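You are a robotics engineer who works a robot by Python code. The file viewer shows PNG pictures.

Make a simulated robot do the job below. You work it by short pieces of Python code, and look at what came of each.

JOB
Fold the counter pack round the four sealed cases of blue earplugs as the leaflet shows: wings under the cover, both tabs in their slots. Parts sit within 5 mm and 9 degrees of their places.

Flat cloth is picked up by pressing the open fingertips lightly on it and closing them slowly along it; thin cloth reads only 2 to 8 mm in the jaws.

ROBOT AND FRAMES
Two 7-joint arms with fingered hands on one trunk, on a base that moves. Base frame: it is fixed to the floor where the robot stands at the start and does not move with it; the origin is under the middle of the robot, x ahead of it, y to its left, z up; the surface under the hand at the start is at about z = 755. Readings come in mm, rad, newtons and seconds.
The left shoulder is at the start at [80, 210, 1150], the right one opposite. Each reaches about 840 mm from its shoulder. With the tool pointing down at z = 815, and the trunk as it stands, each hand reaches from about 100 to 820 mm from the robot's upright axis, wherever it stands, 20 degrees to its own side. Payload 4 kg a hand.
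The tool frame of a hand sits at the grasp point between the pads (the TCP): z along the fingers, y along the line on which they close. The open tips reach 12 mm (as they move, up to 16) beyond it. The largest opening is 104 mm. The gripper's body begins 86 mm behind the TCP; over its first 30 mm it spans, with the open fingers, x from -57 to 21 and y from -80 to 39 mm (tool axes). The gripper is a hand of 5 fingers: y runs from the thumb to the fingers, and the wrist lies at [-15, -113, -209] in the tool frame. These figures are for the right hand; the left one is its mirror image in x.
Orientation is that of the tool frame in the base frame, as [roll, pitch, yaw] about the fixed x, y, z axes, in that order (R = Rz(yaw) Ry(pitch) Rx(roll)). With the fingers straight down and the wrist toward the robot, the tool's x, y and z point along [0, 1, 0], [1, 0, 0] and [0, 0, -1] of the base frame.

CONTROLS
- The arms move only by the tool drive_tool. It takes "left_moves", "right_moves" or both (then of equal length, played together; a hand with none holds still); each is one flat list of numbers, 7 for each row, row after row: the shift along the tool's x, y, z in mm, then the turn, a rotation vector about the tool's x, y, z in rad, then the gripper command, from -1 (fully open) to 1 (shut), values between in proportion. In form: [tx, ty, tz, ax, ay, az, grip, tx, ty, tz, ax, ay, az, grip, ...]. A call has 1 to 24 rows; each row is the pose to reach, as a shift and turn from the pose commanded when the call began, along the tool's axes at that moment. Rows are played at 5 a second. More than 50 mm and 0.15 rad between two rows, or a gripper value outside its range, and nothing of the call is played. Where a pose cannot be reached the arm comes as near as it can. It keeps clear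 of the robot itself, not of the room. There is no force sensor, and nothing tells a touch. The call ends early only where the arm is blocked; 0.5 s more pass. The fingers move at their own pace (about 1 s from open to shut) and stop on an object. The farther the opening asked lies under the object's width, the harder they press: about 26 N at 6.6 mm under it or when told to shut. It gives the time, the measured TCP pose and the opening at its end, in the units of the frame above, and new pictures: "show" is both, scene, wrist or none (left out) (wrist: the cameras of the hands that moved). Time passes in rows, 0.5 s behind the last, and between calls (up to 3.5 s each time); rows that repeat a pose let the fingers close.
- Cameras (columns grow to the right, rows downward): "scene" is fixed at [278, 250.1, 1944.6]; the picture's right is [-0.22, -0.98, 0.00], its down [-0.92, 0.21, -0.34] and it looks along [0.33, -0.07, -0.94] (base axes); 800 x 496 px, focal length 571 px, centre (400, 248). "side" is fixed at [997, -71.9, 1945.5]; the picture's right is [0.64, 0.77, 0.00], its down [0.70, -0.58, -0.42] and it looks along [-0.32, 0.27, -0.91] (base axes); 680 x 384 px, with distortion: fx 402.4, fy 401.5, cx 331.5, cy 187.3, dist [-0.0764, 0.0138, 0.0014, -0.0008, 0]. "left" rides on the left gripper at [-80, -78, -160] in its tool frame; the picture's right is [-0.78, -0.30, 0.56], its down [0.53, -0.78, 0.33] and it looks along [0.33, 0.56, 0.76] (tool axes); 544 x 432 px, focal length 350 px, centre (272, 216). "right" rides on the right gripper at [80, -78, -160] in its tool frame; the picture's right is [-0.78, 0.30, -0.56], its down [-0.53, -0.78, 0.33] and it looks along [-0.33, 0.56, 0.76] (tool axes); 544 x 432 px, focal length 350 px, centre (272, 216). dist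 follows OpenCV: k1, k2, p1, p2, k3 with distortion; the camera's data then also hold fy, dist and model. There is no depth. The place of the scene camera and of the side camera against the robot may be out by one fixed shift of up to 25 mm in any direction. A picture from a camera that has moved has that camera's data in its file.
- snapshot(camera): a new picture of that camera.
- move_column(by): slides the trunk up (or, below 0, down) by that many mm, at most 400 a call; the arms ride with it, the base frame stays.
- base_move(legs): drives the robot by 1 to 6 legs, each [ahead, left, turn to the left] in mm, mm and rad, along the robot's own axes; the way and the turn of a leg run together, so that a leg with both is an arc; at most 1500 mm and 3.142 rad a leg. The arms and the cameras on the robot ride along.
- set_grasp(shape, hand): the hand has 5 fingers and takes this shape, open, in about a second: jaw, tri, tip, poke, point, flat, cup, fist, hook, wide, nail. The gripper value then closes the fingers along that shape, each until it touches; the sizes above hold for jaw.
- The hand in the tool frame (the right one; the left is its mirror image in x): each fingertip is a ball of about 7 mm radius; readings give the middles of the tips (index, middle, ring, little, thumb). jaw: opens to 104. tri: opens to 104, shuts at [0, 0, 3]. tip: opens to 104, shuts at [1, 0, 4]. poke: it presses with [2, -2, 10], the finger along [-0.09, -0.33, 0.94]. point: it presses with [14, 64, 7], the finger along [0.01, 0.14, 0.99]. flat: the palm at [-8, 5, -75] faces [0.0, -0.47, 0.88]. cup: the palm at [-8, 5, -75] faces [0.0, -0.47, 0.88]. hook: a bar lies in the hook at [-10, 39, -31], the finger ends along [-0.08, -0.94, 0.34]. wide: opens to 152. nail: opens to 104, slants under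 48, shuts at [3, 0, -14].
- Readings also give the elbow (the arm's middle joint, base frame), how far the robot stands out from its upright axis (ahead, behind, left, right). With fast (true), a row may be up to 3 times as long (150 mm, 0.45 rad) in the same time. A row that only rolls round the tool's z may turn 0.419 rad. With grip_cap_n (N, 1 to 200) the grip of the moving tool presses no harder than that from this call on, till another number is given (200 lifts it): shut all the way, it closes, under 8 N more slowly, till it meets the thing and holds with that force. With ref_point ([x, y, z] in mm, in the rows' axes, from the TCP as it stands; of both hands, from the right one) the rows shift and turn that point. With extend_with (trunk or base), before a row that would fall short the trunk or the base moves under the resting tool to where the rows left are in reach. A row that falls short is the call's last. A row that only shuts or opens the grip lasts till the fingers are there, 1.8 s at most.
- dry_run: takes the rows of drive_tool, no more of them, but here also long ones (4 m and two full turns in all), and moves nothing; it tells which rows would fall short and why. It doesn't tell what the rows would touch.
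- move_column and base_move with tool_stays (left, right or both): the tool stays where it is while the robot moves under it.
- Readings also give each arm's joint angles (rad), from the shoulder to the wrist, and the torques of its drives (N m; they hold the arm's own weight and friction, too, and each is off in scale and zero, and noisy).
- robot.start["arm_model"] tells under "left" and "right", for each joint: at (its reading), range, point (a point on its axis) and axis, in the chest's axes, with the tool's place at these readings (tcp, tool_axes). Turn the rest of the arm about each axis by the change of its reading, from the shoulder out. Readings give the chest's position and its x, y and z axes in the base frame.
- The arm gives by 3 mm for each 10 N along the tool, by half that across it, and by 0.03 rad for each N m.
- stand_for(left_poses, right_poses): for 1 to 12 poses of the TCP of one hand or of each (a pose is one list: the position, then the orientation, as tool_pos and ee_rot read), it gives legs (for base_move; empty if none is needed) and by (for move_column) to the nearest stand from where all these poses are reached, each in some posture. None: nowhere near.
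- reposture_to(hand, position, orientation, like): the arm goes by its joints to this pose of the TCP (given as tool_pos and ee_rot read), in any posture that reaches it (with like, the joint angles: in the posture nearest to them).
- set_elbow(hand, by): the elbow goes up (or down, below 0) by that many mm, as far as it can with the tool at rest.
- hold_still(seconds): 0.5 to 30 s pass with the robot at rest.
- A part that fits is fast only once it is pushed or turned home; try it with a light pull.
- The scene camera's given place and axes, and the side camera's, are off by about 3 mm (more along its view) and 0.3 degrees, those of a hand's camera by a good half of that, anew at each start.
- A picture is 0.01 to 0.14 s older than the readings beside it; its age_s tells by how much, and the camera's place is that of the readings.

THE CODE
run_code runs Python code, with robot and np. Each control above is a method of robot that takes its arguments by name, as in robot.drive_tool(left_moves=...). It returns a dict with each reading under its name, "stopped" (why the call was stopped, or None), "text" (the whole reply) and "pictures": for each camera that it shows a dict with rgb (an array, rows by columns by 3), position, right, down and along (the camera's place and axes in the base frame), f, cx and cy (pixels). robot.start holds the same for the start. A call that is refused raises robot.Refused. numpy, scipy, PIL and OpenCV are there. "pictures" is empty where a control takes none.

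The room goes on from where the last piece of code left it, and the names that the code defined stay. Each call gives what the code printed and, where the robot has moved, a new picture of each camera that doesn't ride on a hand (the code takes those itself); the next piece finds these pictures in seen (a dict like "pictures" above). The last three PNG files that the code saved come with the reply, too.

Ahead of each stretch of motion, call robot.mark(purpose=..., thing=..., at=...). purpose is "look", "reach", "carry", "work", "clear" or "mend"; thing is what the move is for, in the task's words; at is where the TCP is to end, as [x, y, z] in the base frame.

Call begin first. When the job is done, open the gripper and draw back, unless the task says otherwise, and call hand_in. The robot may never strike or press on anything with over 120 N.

Request:
begin()

```text
The code runs in /workdir/runs/start0.
clock: 0.0
left_tool_pos: [290.1, 368.9, 1014.2]
left_ee_rot: [-3.14, 0.001, 1.569]
left_finger_gap: 103.7
left_shape: jaw
left_fingertips: [[-6.3, 57.7, 3.3], [10.8, 59.4, 4.4], [28.1, 60.4, -0.1], [43.3, 57.3, -19.0], [-0.3, -59.6, 2.4]]
left_joint angles: [-1.201, -1.159, 2.238, 2.288, 1.524, -1.7, 0.178]
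left_joint torques: [0.5, -9.74, 3.13, -0.6, -0.21, 1.1, 0.0]
left_elbow: [-32.0, 454.0, 1019.3]
right_tool_pos: [529.3, -366.8, 1016.1]
right_ee_rot: [-3.139, 0.001, 1.571]
right_finger_gap: 103.8
right_shape: jaw
right_fingertips: [[5.8, 57.2, 3.1], [-11.1, 58.9, 3.3], [-28.3, 59.0, 1.1], [-43.3, 57.0, -18.8], [0.5, -58.9, 1.3]]
right_joint angles: [1.105, 1.253, -0.923, 1.62, 1.04, -1.574, 0.234]
right_joint torques: [-0.52, 12.08, 4.24, 2.76, -0.27, 0.94, 0.03]
right_elbow: [191.3, -465.4, 1044.9]
trunk travel left (down, up): [-525.0, 315.0]
robot x, y, heading: [0.2, -0.3, 0.003]
stands out: [607.0, 270.0, 519.0, 538.0]
chest position: [2.3, 0.1, 1149.9]
chest axes: [[1.0, 0.0, -0.0016], [0.0, 1.0, 0.0], [0.0016, 0.0, 1.0]]
at 0 s; pictures: scene, side
```

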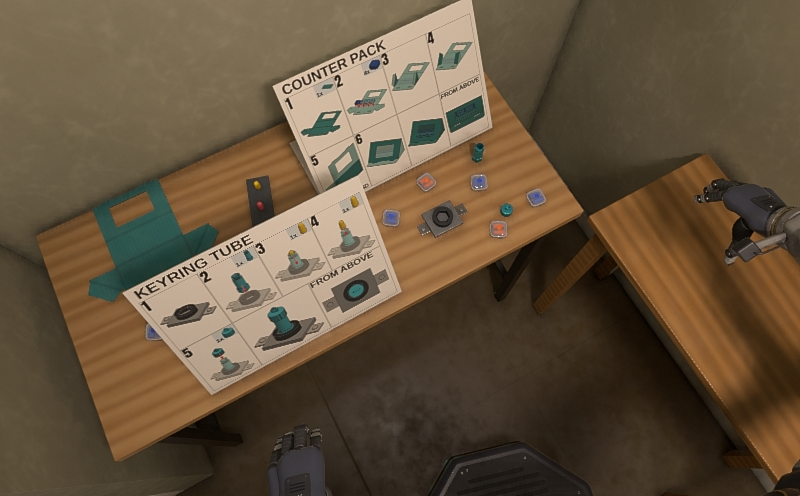

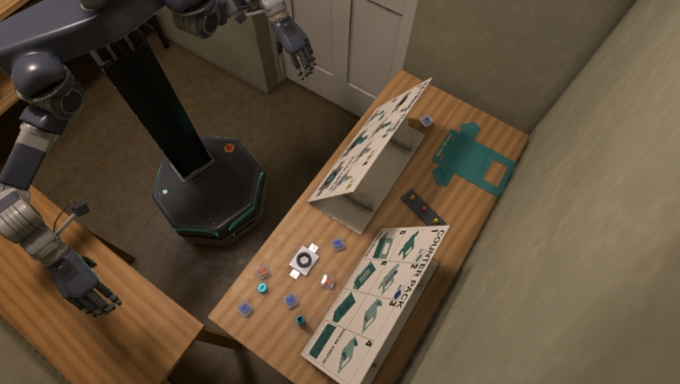

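```python
from PIL import Image
import cv2
print(robot.start.keys())
print(robot.start['pictures'].keys())
p=robot.start['pictures']
for k in p:
    print(k,{a:(b if a!='rgb' else b.shape) for a,b in p[k].items()})
def save(a,name,box=None,s=1):
    if isinstance(a,dict): a=a['rgb']
    im=Image.fromarray(np.asarray(a).astype(np.uint8))
    if box: im=im.crop(box)
    im=im.resize((int(im.width*s),int(im.height*s)),Image.LANCZOS)
    im.save(name)
save(p['scene'],'a.png',(260,0,520,210),5)
save(p['scene'],'b.png',(60,150,300,360),5)
save(p['side'],'c.png',(380,60,560,250),6)
print(robot.start['arm_model'])
```

```text
dict_keys(['stopped', 'text', 'clock', 'left_tool_pos', 'left_ee_rot', 'left_finger_gap', 'left_shape', 'left_fingertips', 'left_joint angles', 'left_joint torques', 'left_elbow', 'right_tool_pos', 'right_ee_rot', 'right_finger_gap', 'right_shape', 'right_fingertips', 'right_joint angles', 'right_joint torques', 'right_elbow', 'trunk travel left (down, up)', 'robot x, y, heading', 'stands out', 'chest position', 'chest axes', 'pictures', 'arm_model'])
dict_keys(['scene', 'right', 'left', 'side'])
scene {'position': array([ 278. ,  250.1, 1944.6]), 'right': array([-0.2196, -0.9756,  0.    ]), 'down': array([-0.9188,  0.2068, -0.3362]), 'along': array([ 0.328 , -0.0738, -0.9418]), 'f': 571.0, 'cx': 400.0, 'cy': 248.0, 'age_s': 0.018, 'rgb': (496, 800, 3)}
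right {'position': array([ 454.2, -287.6, 1177.5]), 'right': array([ 0.297 , -0.7766,  0.5556]), 'down': array([-0.7782, -0.534 , -0.3305]), 'along': array([ 0.5533, -0.3343, -0.7629]), 'f': 350.5, 'cx': 272.0, 'cy': 216.0, 'age_s': 0.032, 'rgb': (432, 544, 3)}
left {'position': array([ 212.9,  290.2, 1176. ]), 'right': array([-0.2954, -0.7765, -0.5567]), 'down': array([-0.7778,  0.5338, -0.3318]), 'along': array([ 0.5547,  0.3349, -0.7616]), 'f': 350.5, 'cx': 272.0, 'cy': 216.0, 'age_s': 0.038, 'rgb': (432, 544, 3)}
side {'position': array([ 997. ,  -71.9, 1945.5]), 'right': array([0.6409, 0.7676, 0.    ]), 'down': array([ 0.6959, -0.581 , -0.422 ]), 'along': array([-0.3239,  0.2704, -0.9066]), 'f': 402.4, 'cx': 331.5, 'cy': 187.3, 'fy': 401.5, 'dist': array([-0.0764,  0.0138,  0.0014, -0.0008,  0.    ]), 'model': 'radial', 'age_s': 0.022, 'rgb': (384, 680, 3)}
{'left': {'at': [-1.20131, -1.15942, 2.23786, 2.28848, 1.52367, -1.6996, 0.17767], 'range': [[-1.8675, 1.8675], [-1.15192, 2.16421], [-2.56563, 2.56563], [0.03491, 2.56563], [-2.86234, 2.86234], [-2.00713, 2.00713], [-3.00197, 3.00197]], 'point': [[78.1, 210.0, 70.2], [78.2, 210.0, 0.2], [48.5, 286.9, -35.8], [-33.8, 456.1, -131.3], [30.1, 419.7, -66.3], [173.1, 384.1, 74.7], [215.3, 384.1, 18.8]], 'axis': [[-0.0016, 0.0, 1.0], [-0.9325, -0.3612, -0.0015], [0.3304, -0.8547, 0.4004], [0.6916, -0.0695, -0.719], [-0.7012, 0.1746, -0.6913], [-0.1408, -0.9844, -0.1058], [-0.6032, 0.0005, 0.7976]], 'slides': [False, False, False, False, False, False, False], 'tcp': [286.9, 368.9, -134.3], 'tool_axes': [[-0.0003, 1.0, -0.0008], [1.0, 0.0003, 0.0017], [0.0017, -0.0008, -1.0]]}, 'right': {'at': [1.10514, 1.25315, -0.92328, 1.61984, 1.03934, -1.57341, 0.23387], 'range': [[-1.8675, 1.8675], [-1.15192, 2.16421], [-2.56563, 2.56563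], [0.03491, 2.56563], [-2.86234, 2.86234], [-2.00713, 2.00713], [-3.00197, 3.00197]], 'point': [[78.1, -210.0, 70.2], [78.2, -210.0, 0.2], [116.6, -286.4, -27.8], [190.4, -468.4, -104.8], [255.4, -429.5, -42.6], [413.4, -382.3, 77.5], [455.7, -382.3, 21.7]], 'axis': [[0.0016, 0.0, -1.0], [-0.8935, -0.449, -0.0014], [0.4271, -0.8488, -0.3117], [-0.4282, -0.4934, 0.7571], [0.7745, 0.2312, 0.5888], [0.1844, -0.9729, 0.1395], [0.6031, -0.0001, -0.7977]], 'slides': [False, False, False, False, False, False, False], 'tcp': [527.2, -367.3, -131.5], 'tool_axes': [[0.0005, 1.0, 0.0003], [1.0, -0.0005, 0.0016], [0.0016, 0.0003, -1.0]]}}
at 0 s; pictures: a.png, b.png, c.png
```

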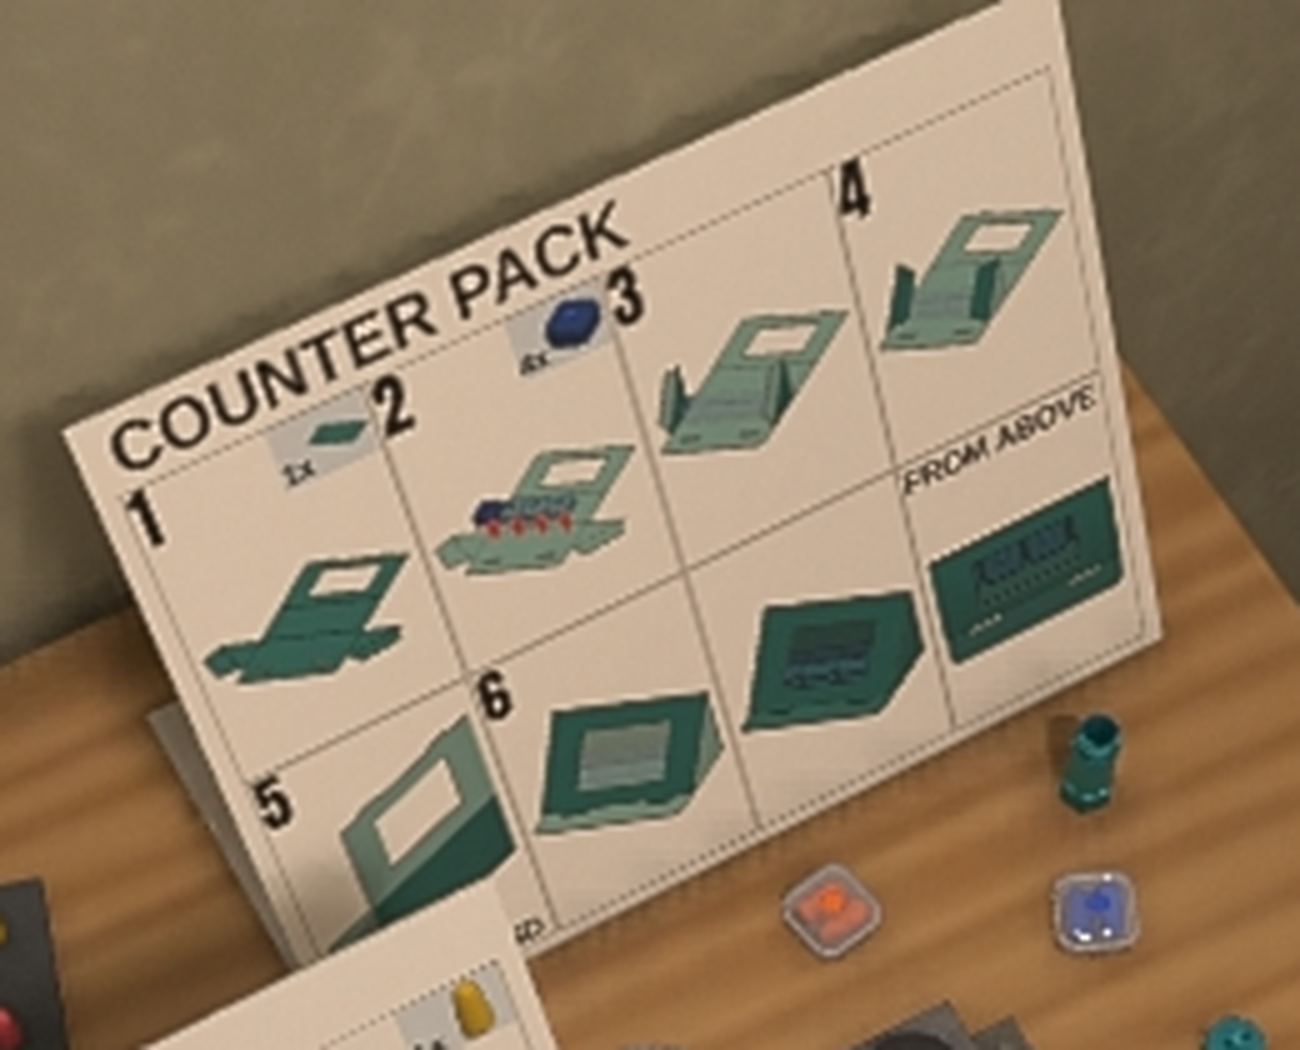

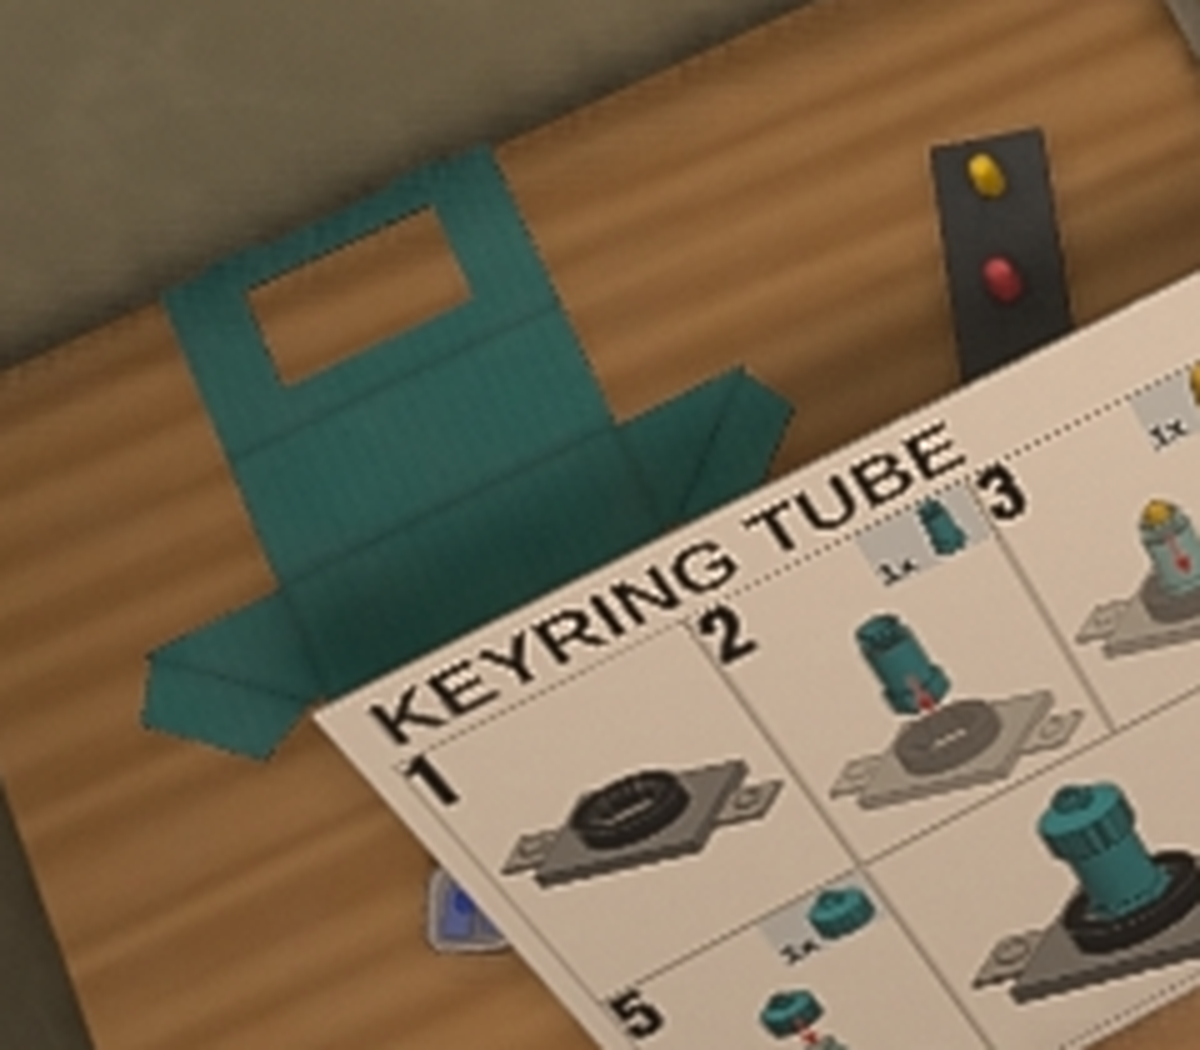

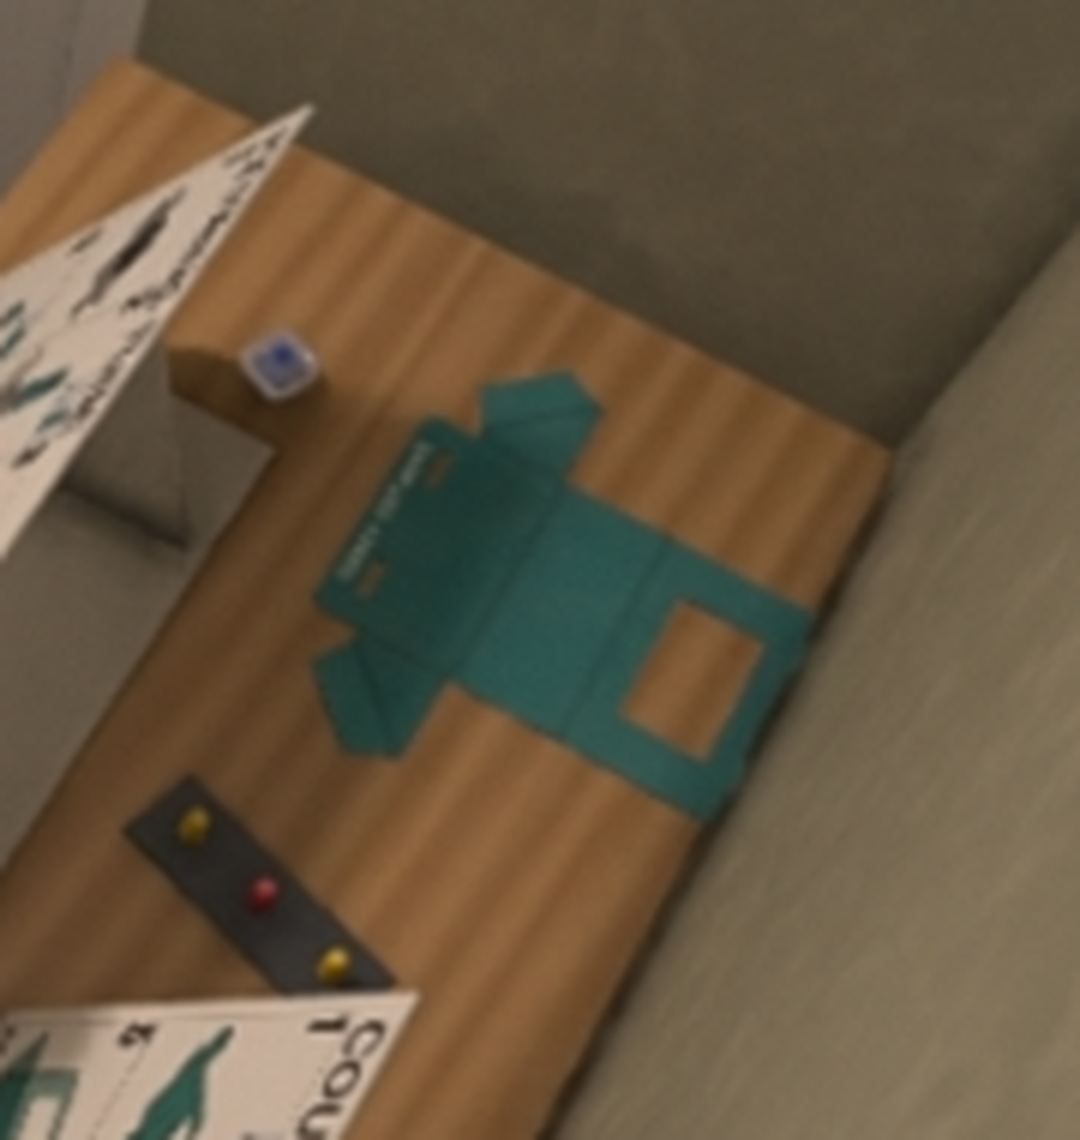

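```python
save(p['left'],'a.png',None,2)
save(p['right'],'b.png',None,2)
save(p['scene'],'c.png',(370,130,570,260),7)
```

```text
at 0 s; pictures: a.png, b.png, c.png
```

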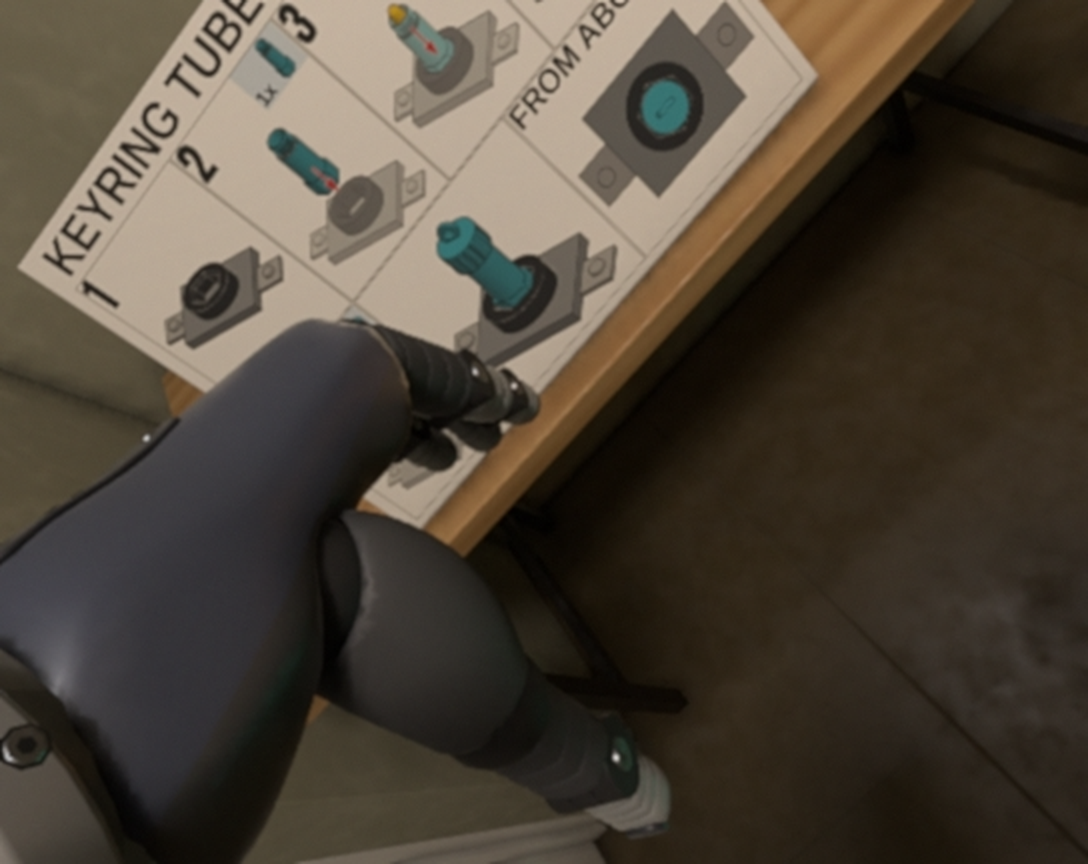

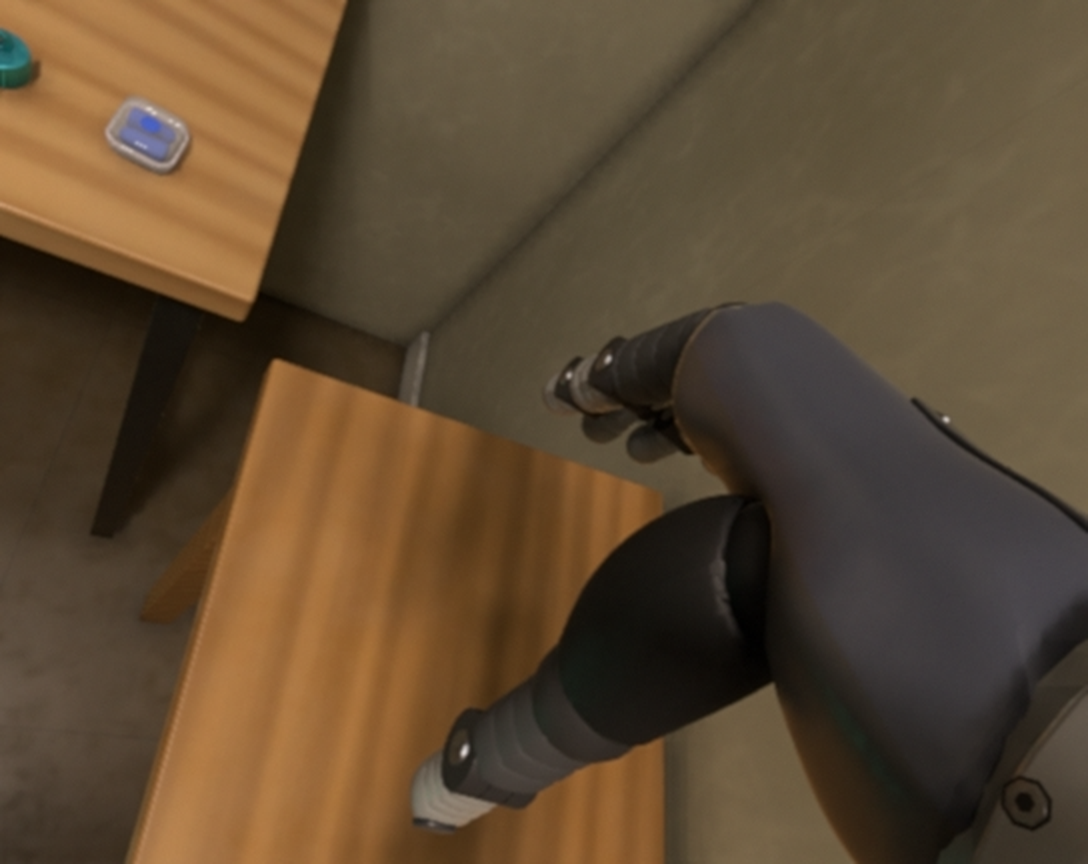

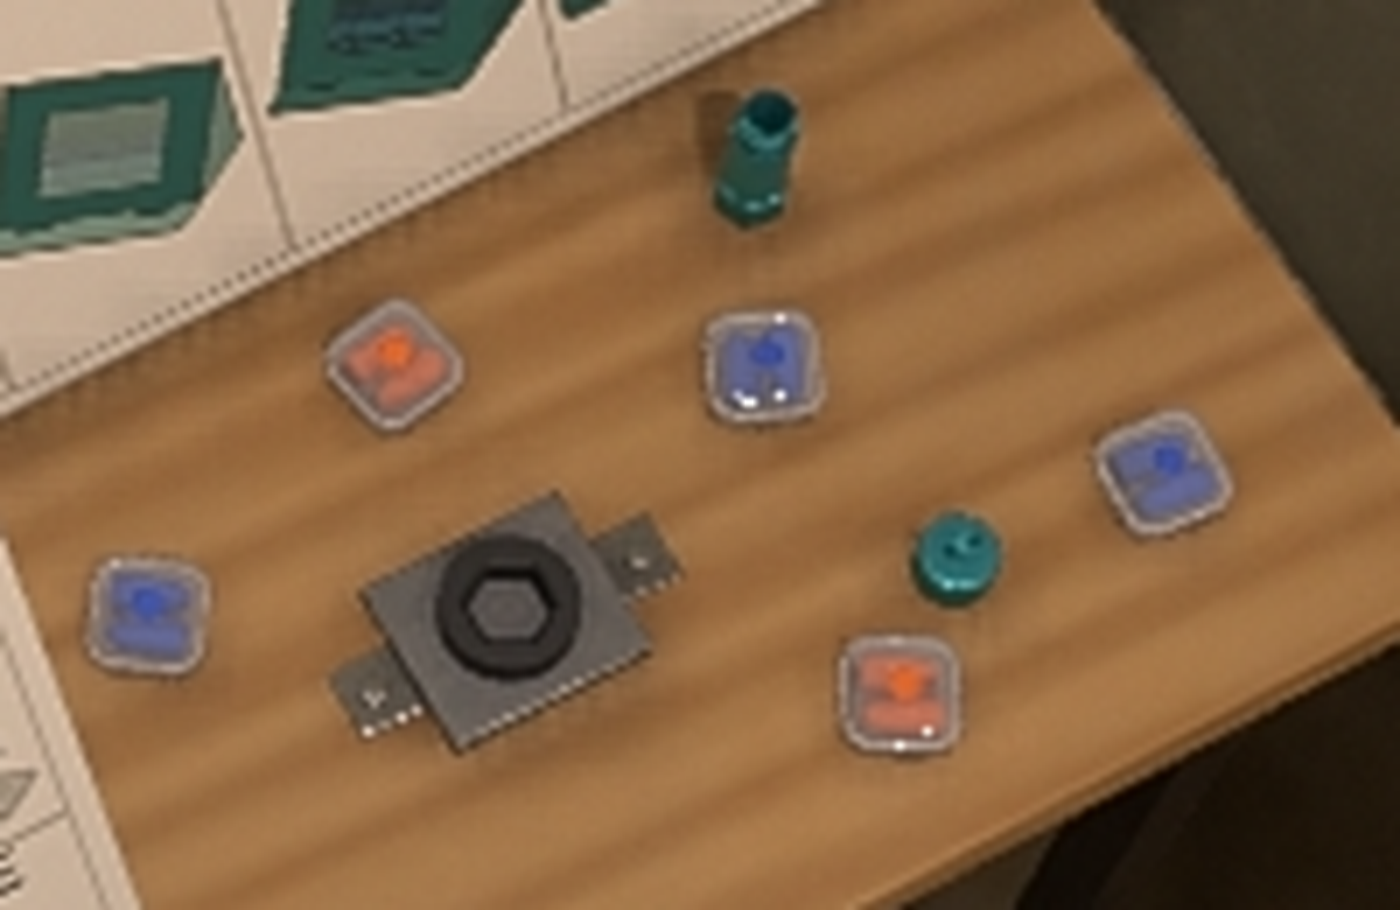

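```python
from scipy.spatial.transform import Rotation as Rot
np.set_printoptions(precision=1,suppress=True,linewidth=160)
def camM(c): 
    M=np.array([c['right'],c['down'],c['along']],float).T
    u,s,vt=np.linalg.svd(M); return u@vt
def ray(c,u,v):
    if 'dist' in c:
        K=np.array([[c['f'],0,c['cx']],[0,c['fy'],c['cy']],[0,0,1]])
        x,y=cv2.undistortPoints(np.array([[[u,v]]],float),K,np.array(c['dist']))[0,0]
    else: x,y=(u-c['cx'])/c['f'],(v-c['cy'])/c['f']
    d=camM(c)@np.array([x,y,1]); return np.array(c['position'],float),d/np.linalg.norm(d)
def onz(c,u,v,z):
    o,d=ray(c,u,v); return o+d*(z-o[2])/d[2]
def proj(c,P):
    P=np.atleast_2d(np.array(P,float)); q=(P-np.array(c['position']))@camM(c)
    x,y=q[:,0]/q[:,2],q[:,1]/q[:,2]
    if 'dist' in c:
        k1,k2,p1,p2,k3=c['dist']; r2=x*x+y*y; f=1+k1*r2+k2*r2*r2+k3*r2**3
        x,y=x*f+2*p1*x*y+p2*(r2+2*x*x), y*f+p1*(r2+2*y*y)+2*p2*x*y
        return np.c_[x*c['f']+c['cx'],y*c['fy']+c['cy']]
    return np.c_[x*c['f']+c['cx'],y*c['f']+c['cy']]
def tri(*obs):
    A=np.zeros((3,3));b=np.zeros(3);rs=[]
    for c,u,v in obs:
        o,d=ray(c,u,v);M=np.eye(3)-np.outer(d,d);A+=M;b+=M@o;rs.append((o,M))
    P=np.linalg.solve(A,b); return P,[round(float(np.linalg.norm(M@(P-o))),1) for o,M in rs]
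S,D=p['scene'],p['side']
pts={'tabNL':((115,459),(401.5,69.5)),'tabFL':((37,238),(528,135)),'tabNR':((583,211),(209,316)),
'K_TL':((123,292),(432,77.5)),'K_TR':((363,176),(309,201)),'C_TL':((273,86),(449,226)),
'caseA':((391,218),(338,244)),'caseB':((479,182),(291,301)),'caseC':((536,197),(246,309)),
'winNL':((117.5,227),(494.5,160)),'winNR':((154.5,209.5),(483.7,179)),'winFL':((109,208.5),(507.5,167.5)),'winFR':((146.6,191),(497.5,186.5)),
'wingL':((90,281),(480,128)),'wingR':((209,223.5),(446.5,186))}
for k,(a,b) in pts.items():
    P,e=tri((S,*a),(D,*b)); print(k,P,e,onz(S,*a,755),onz(D,*b,755))
for k,a in {'K_BL':(212,394),'K_BR':(401,292),'C_BR':(492,127),'tab2':(590,216),'tab2b':(706,154),'tab2c':(758,480),'C_foot':(290,142)}.items(): print(k,onz(S,*a,755))
for k,a in {'caseD':(426.5,120.7),'Kfoot1':(425.5,135),'Kfoot2':(359,232),'Kfoot3':(309,201),'bl':(451.5,129.5),'br':(432.5,160),'C_BL':(345,243)}.items(): print(k,onz(D,*a,755))
save(p['side'],'a.png',(200,60,560,384),4)
```

```text
tabNL [383.5 776.8 797.5] [0.1, 0.1] [387.4 796.4 755. ] [360.8 808.2 755. ]
tabFL [866.9 910.6 803.8] [1.0, 1.0] [892.8 940.  755. ] [861.1 951.3 755. ]
tabNR [ 672.2 -243.6  803.2] [2.4, 2.4] [ 688.1 -267.   755. ] [ 659.7 -248.6  755. ]
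K_TL [ 604.9  622.6 1071.7] [2.2, 2.2] [725.1 760.8 755. ] [462.5 870.8 755. ]
K_TR [ 696.8  168.9 1089.2] [48.9, 48.9] [883.9 201.6 755. ] [562.7 196.6 755. ]
C_TL [ 934.9  335.9 1071. ] [1.6, 1.6] [1174.   368.9  755. ] [911.7 480.9 755. ]
caseA [744.2 164.5 809.5] [0.5, 0.5] [766.8 160.9 755. ] [731.9 175.4 755. ]
caseB [785.9 -42.1 809.3] [0.4, 0.4] [810.  -56.5 755. ] [776.  -40.2 755. ]
caseC [ 723.7 -152.1  810.2] [1.8, 1.8] [ 744.8 -173.5  755. ] [ 711.3 -154.4  755. ]
winNL [855.5 742.7 803.8] [0.0, 0.0] [880.1 763.7 755. ] [849.4 777.5 755. ]
winNR [878.5 661.2 804.7] [0.3, 0.3] [904.9 679.4 755. ] [873.3 692.7 755. ]
winFL [902.  756.2 804.3] [1.7, 1.7] [930.  779.9 755. ] [897.3 789.9 755. ]
winFR [925.1 673.4 807.8] [0.4, 0.4] [955.4 693.5 755. ] [921.6 707.5 755. ]
wingL [743.1 801.2 807. ] [2.4, 2.4] [765.8 829.  755. ] [730.9 838.1 755. ]
wingR [818.7 548.8 807. ] [0.2, 0.2] [843.5 562.6 755. ] [810.5 576.9 755. ]
K_BL [469.4 597.7 755. ]
K_BR [593.7 176.8 755. ]
C_BR [ 943.9 -125.4  755. ]
tab2 [ 672.9 -278.4  755. ]
tab2b [ 763.2 -596.3  755. ]
tab2c [  76.1 -413.4  755. ]
C_foot [1009.7  352.6  755. ]
caseD [587.1 711.5 755. ]
Kfoot1 [627.  665.3 755. ]
Kfoot2 [744.2 250.5 755. ]
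Kfoot3 [562.7 196.6 755. ]
bl [670.  753.6 755. ]
br [712.5 611.8 755. ]
C_BL [743.2 194.  755. ]
at 0 s; pictures: a.png
```

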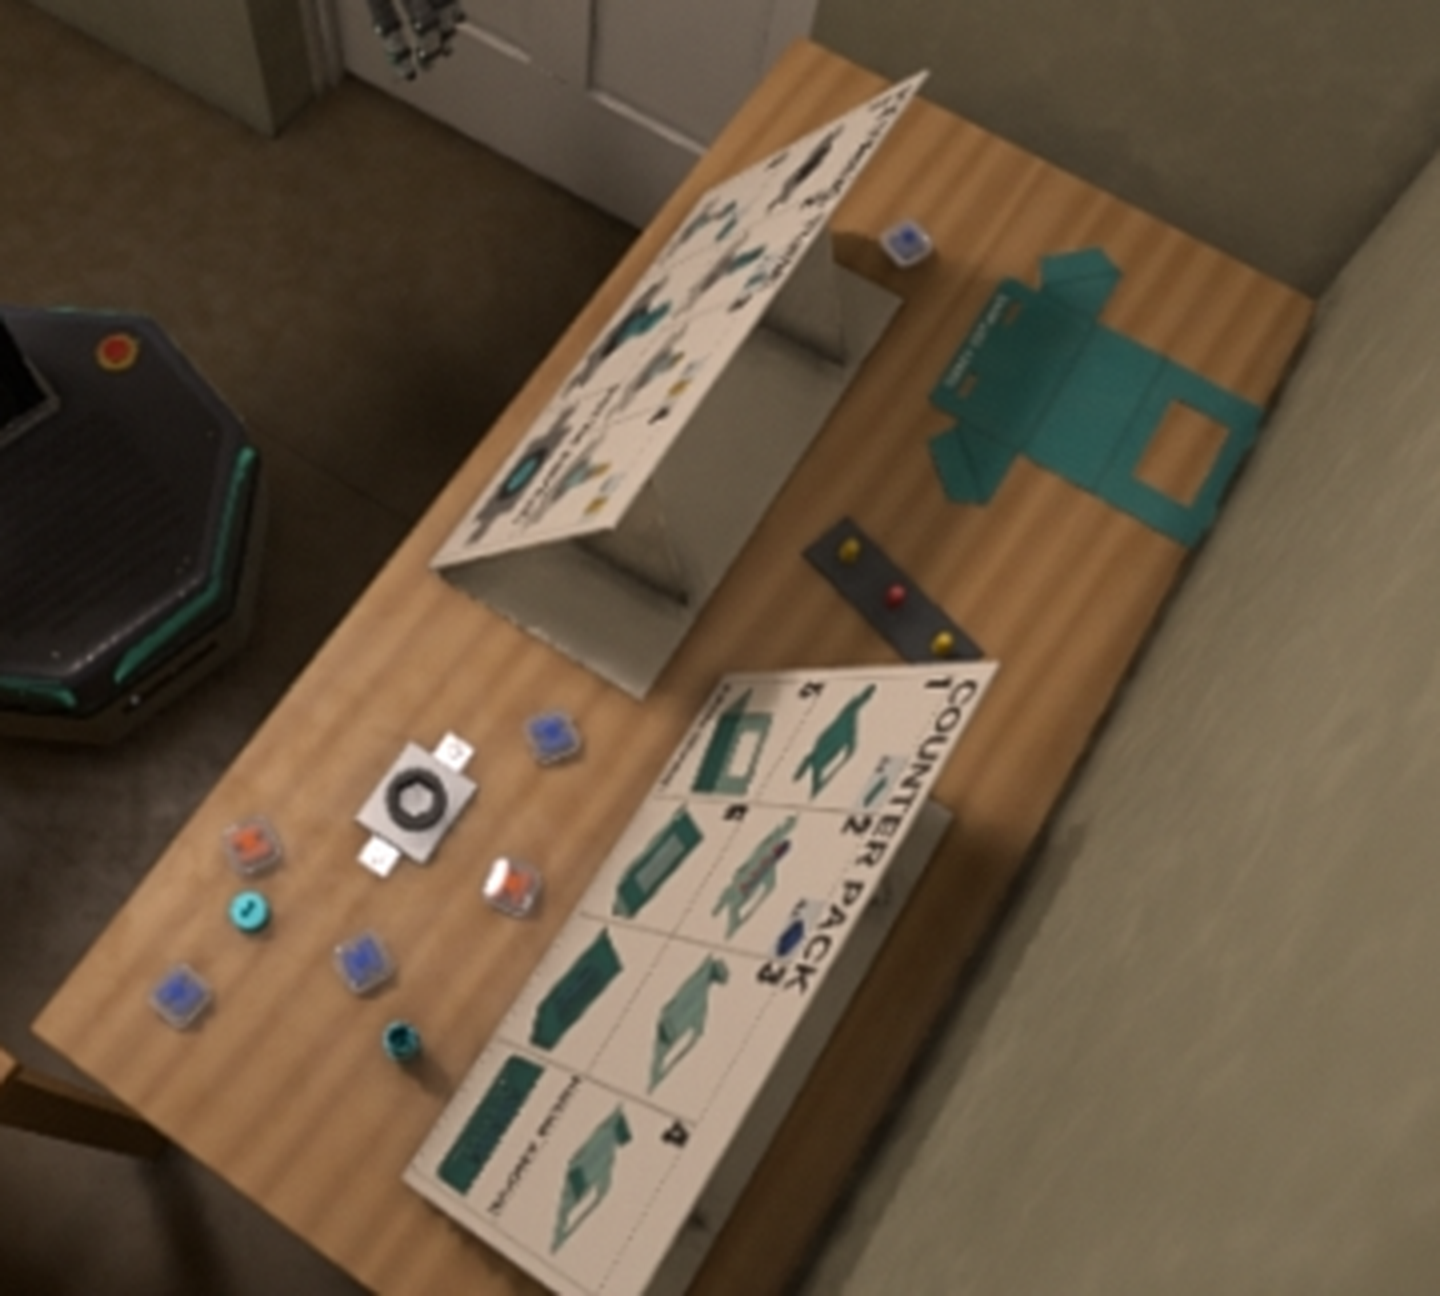

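```python
L0,R0=p['left'],p['right']
chk={'K_TL':((123,292),(432,77.5),L0,(9.5,133.5)),'K_BR':((401,292),(307.8,202),L0,(408.7,38)),'K_BL':((212,394),(376.5,108),L0,(213,264)),
'caseC':((536,197),(245,309),R0,(74,67)),'tabNR':((583,211),(208,317),R0,(124.5,151))}
A=[];b=[]
for k,(a,bb,c,uv) in chk.items():
    P,e=tri((S,*a),(D,*bb)); o,d=ray(c,*uv); M=np.eye(3)-np.outer(d,d)
    print(k,P,e,'off',M@(o-P)); A.append(M); b.append(M@(o-P))
sh=np.linalg.lstsq(np.vstack(A),np.hstack(b),rcond=None)[0]; print(sh, (np.vstack(A)@sh-np.hstack(b)).reshape(-1,3))
def rectify(c,O,U,V,w,h,s,name=None):
    # image x along U, image y along V
    xs,ys=np.meshgrid(np.arange(int(w*s))/s,np.arange(int(h*s))/s)
    P=np.array(O)[None]+xs.reshape(-1,1)*np.array(U)[None]+ys.reshape(-1,1)*np.array(V)[None]
    uv=proj(c,P).astype(np.float32)
    im=cv2.remap(np.asarray(c['rgb']).astype(np.uint8),uv[:,0].reshape(xs.shape),uv[:,1].reshape(xs.shape),cv2.INTER_CUBIC)
    if name: Image.fromarray(im).save(name)
    return im
CTL=tri((S,273,86),(D,449,226))[0]; CBR=tri((S,492,127),(D,301,354.5))[0]; CBL=onz(D,381,229,808)
print(CTL,CBR,CBL)
th=np.arctan2(910.6-776.8,866.9-383.5); print(np.degrees(th), np.degrees(np.arctan2(672.2-383.5,776.8+243.6)))
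U=np.array([np.sin(th),-np.cos(th),0]); w=(CBR-CTL)@U; V=CBR-CTL-w*U; h=np.linalg.norm(V); V/=h; print(w,h,V)
rectify(S,CTL-10*U-10*V,U,V,w+20,h+20,3.5,'a.png');rectify(D,CTL-10*U-10*V,U,V,w+20,h+20,3.5,'b.png');
```

```text
K_TL [ 604.9  622.6 1071.7] [2.2, 2.2] off [ 3.6 -6.2 -5.7]
K_BR [580.8 180.2 804.3] [0.3, 0.3] off [7.6 2.5 7.1]
K_BL [459.8 580.  811.5] [1.2, 1.2] off [  9.5 -12.4  -2.8]
caseC [ 722.9 -153.   811.3] [0.5, 0.5] off [ 8.4 -6.4  4.1]
tabNR [ 672.7 -246.3  800.5] [0.9, 0.9] off [ 9.2 -4.9  5.1]
[16.7 -2.2 -8.1] [[ 3.4 -4.   0.3]
 [-3.4 -1.1 -3.1]
 [ 1.1  3.6  3.5]
 [-0.7  0.1 -0.5]
 [-0.5  1.4 -0.1]]
[ 934.9  335.9 1071. ] [ 913.2 -107.3  810.4] [790.5 292.7 808. ]
15.471524758951842 15.797707565507261
421.2769255578991 295.4114341902735 [-0.5 -0.1 -0.9]
at 0 s; pictures: a.png, b.png
```

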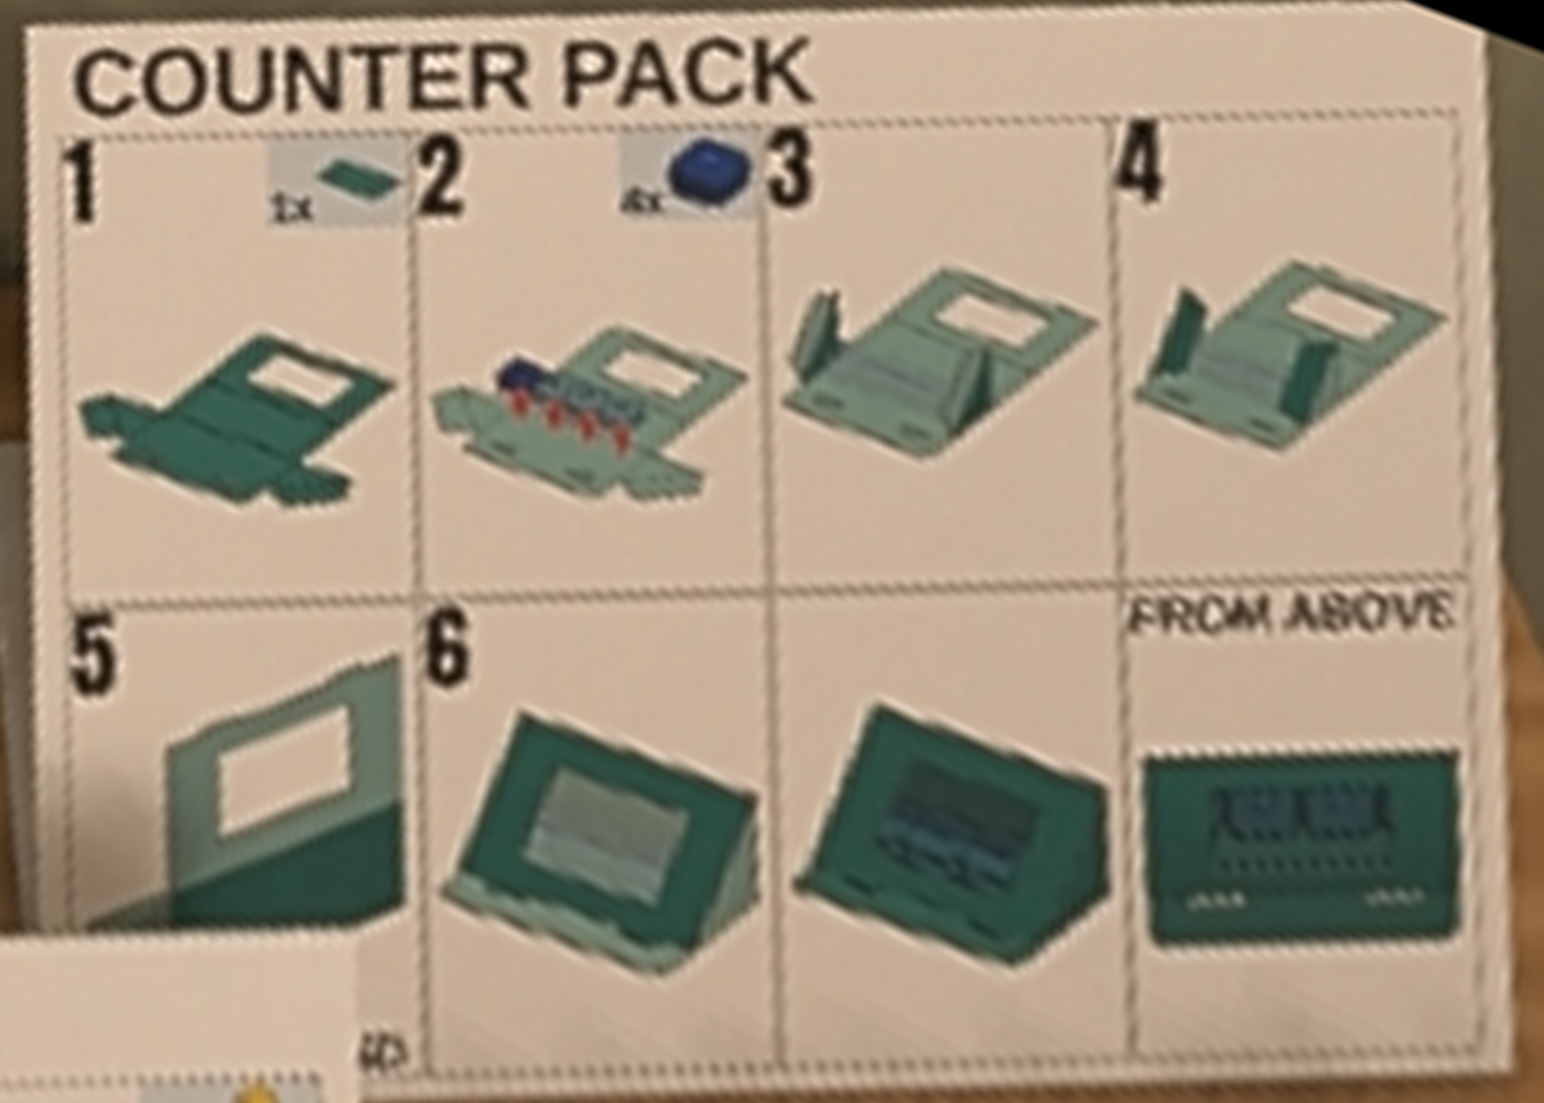

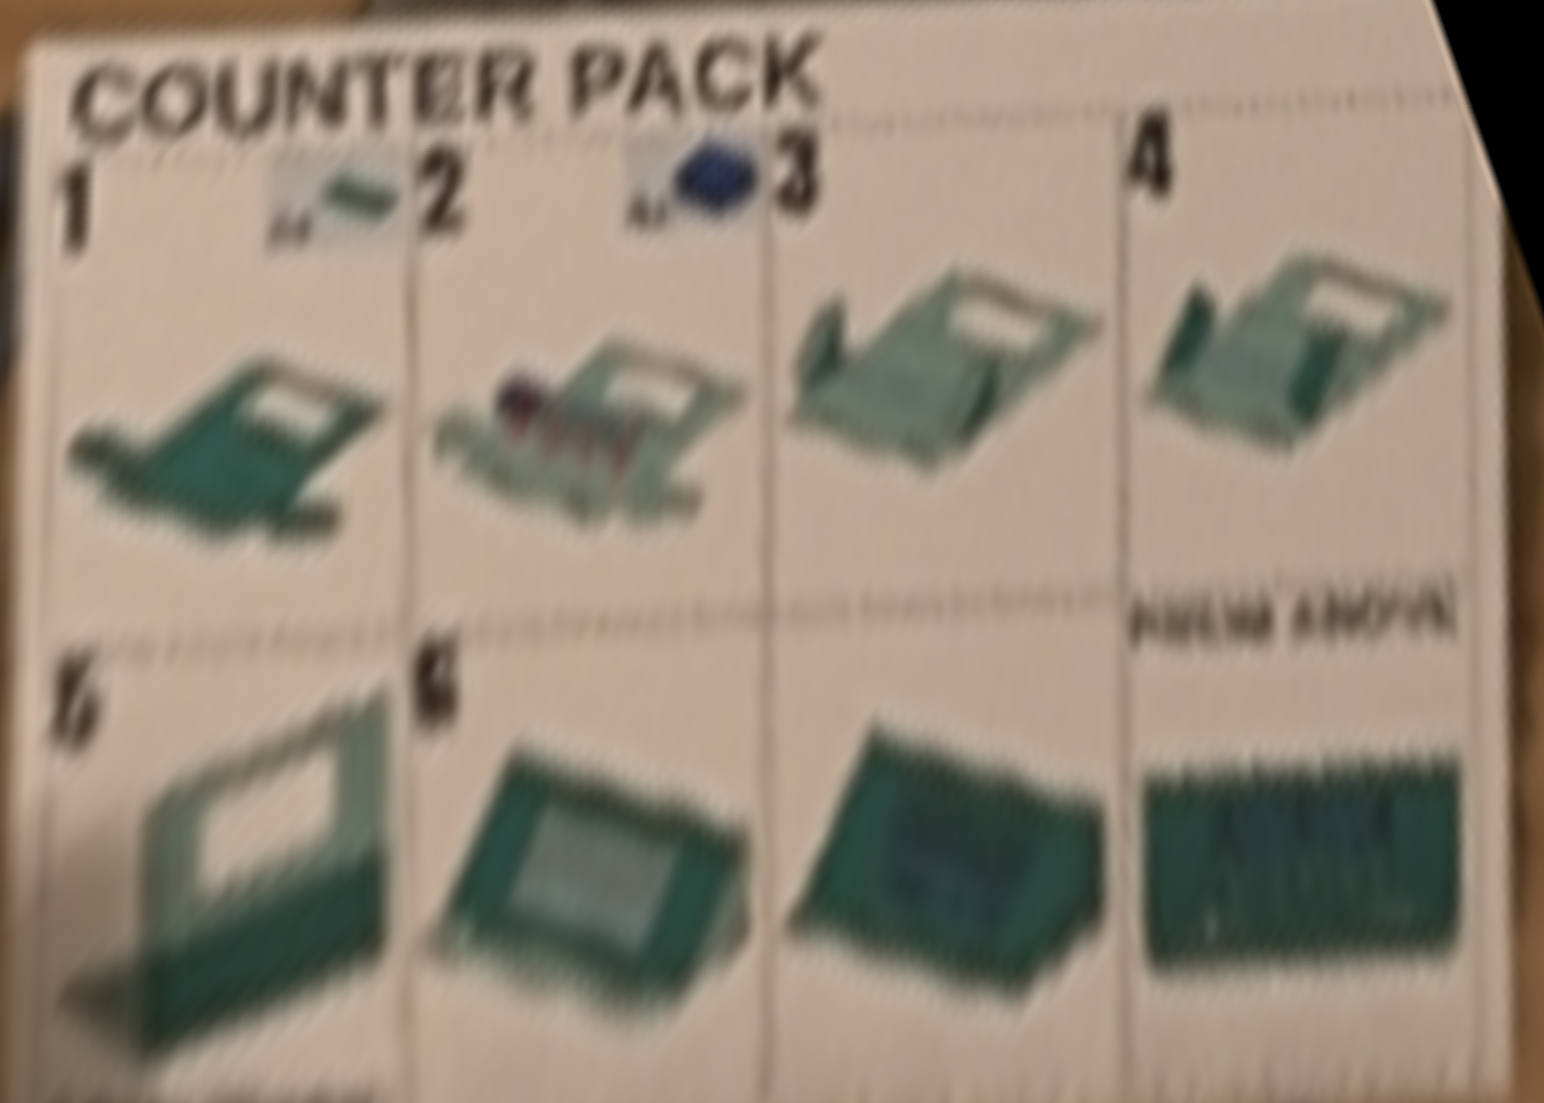

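```python
from PIL import ImageDraw
SH=np.array([16.7,-2.2,-8.1])
def fixc(c):
    c=dict(c); c['position']=np.array(c['position'])+SH; return c
S,D=fixc(p['scene']),fixc(p['side'])
TH=np.radians(15.6)
eu=np.array([np.cos(TH),np.sin(TH),0]); ev=np.array([-np.sin(TH),np.cos(TH),0]); ez=np.array([0,0,1.])
RT=np.c_[eu,ev,ez]
def T2B(P): return np.array(P,float)@RT.T
def B2T(P): return np.array(P,float)@RT
def topview(c,u0,u1,v0,v1,z,s,name=None,grid=50):
    # up = +u, left = +v
    im=rectify(c,T2B([u1,v1,z]),-ev,-eu,v1-v0,u1-u0,s)
    im=Image.fromarray(im); d=ImageDraw.Draw(im)
    if grid:
        for u in np.arange(np.ceil(u0/grid)*grid,u1,grid):
            d.text((2,(u1-u)*s-5),str(int(u)),fill=(255,255,0))
            for v in np.arange(np.ceil(v0/grid)*grid,v1,grid):
                x,y=(v1-v)*s,(u1-u)*s; d.line([x-3,y,x+3,y],fill=(255,255,0)); d.line([x,y-3,x,y+3],fill=(255,255,0))
        for v in np.arange(np.ceil(v0/grid)*grid,v1,grid): d.text(((v1-v)*s-8,2),str(int(v)),fill=(255,255,0))
    if name: im.save(name)
    return im
for k,(a,b) in pts.items():
    P,e=tri((S,*a),(D,*b)); print(k,B2T(P),e)
topview(D,450,1200,-550,750,795,1.2,'a.png')
topview(S,800,1130,330,660,796,4,'b.png',20)
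topview(D,800,1130,330,660,796,4,'c.png',20)
```

```text
tabNL [593.8 638.5 789.4] [0.1, 0.1]
tabFL [1095.4  637.3  795.7] [1.0, 1.0]
tabNR [ 597.4 -422.1  795.1] [2.4, 2.4]
K_TL [ 765.6  430.4 1063.6] [2.2, 2.2]
K_TR [ 732.1  -31.3 1081.1] [48.9, 48.9]
C_TL [1006.3   65.5 1062.9] [1.6, 1.6]
caseA [776.5 -48.3 801.4] [0.5, 0.5]
caseB [ 761.1 -258.5  801.2] [0.4, 0.4]
caseC [ 671.7 -347.8  802.1] [1.8, 1.8]
winNL [1039.1  478.6  795.7] [0.0, 0.0]
winNR [1039.5  394.   796.6] [0.3, 0.3]
winFL [1087.6  479.2  796.2] [1.7, 1.7]
winFR [1087.6  393.2  799.7] [0.4, 0.4]
wingL [946.7 565.3 798.9] [2.4, 2.4]
wingR [951.6 301.8 798.9] [0.2, 0.2]
at 0 s; pictures: a.png, b.png, c.png
```

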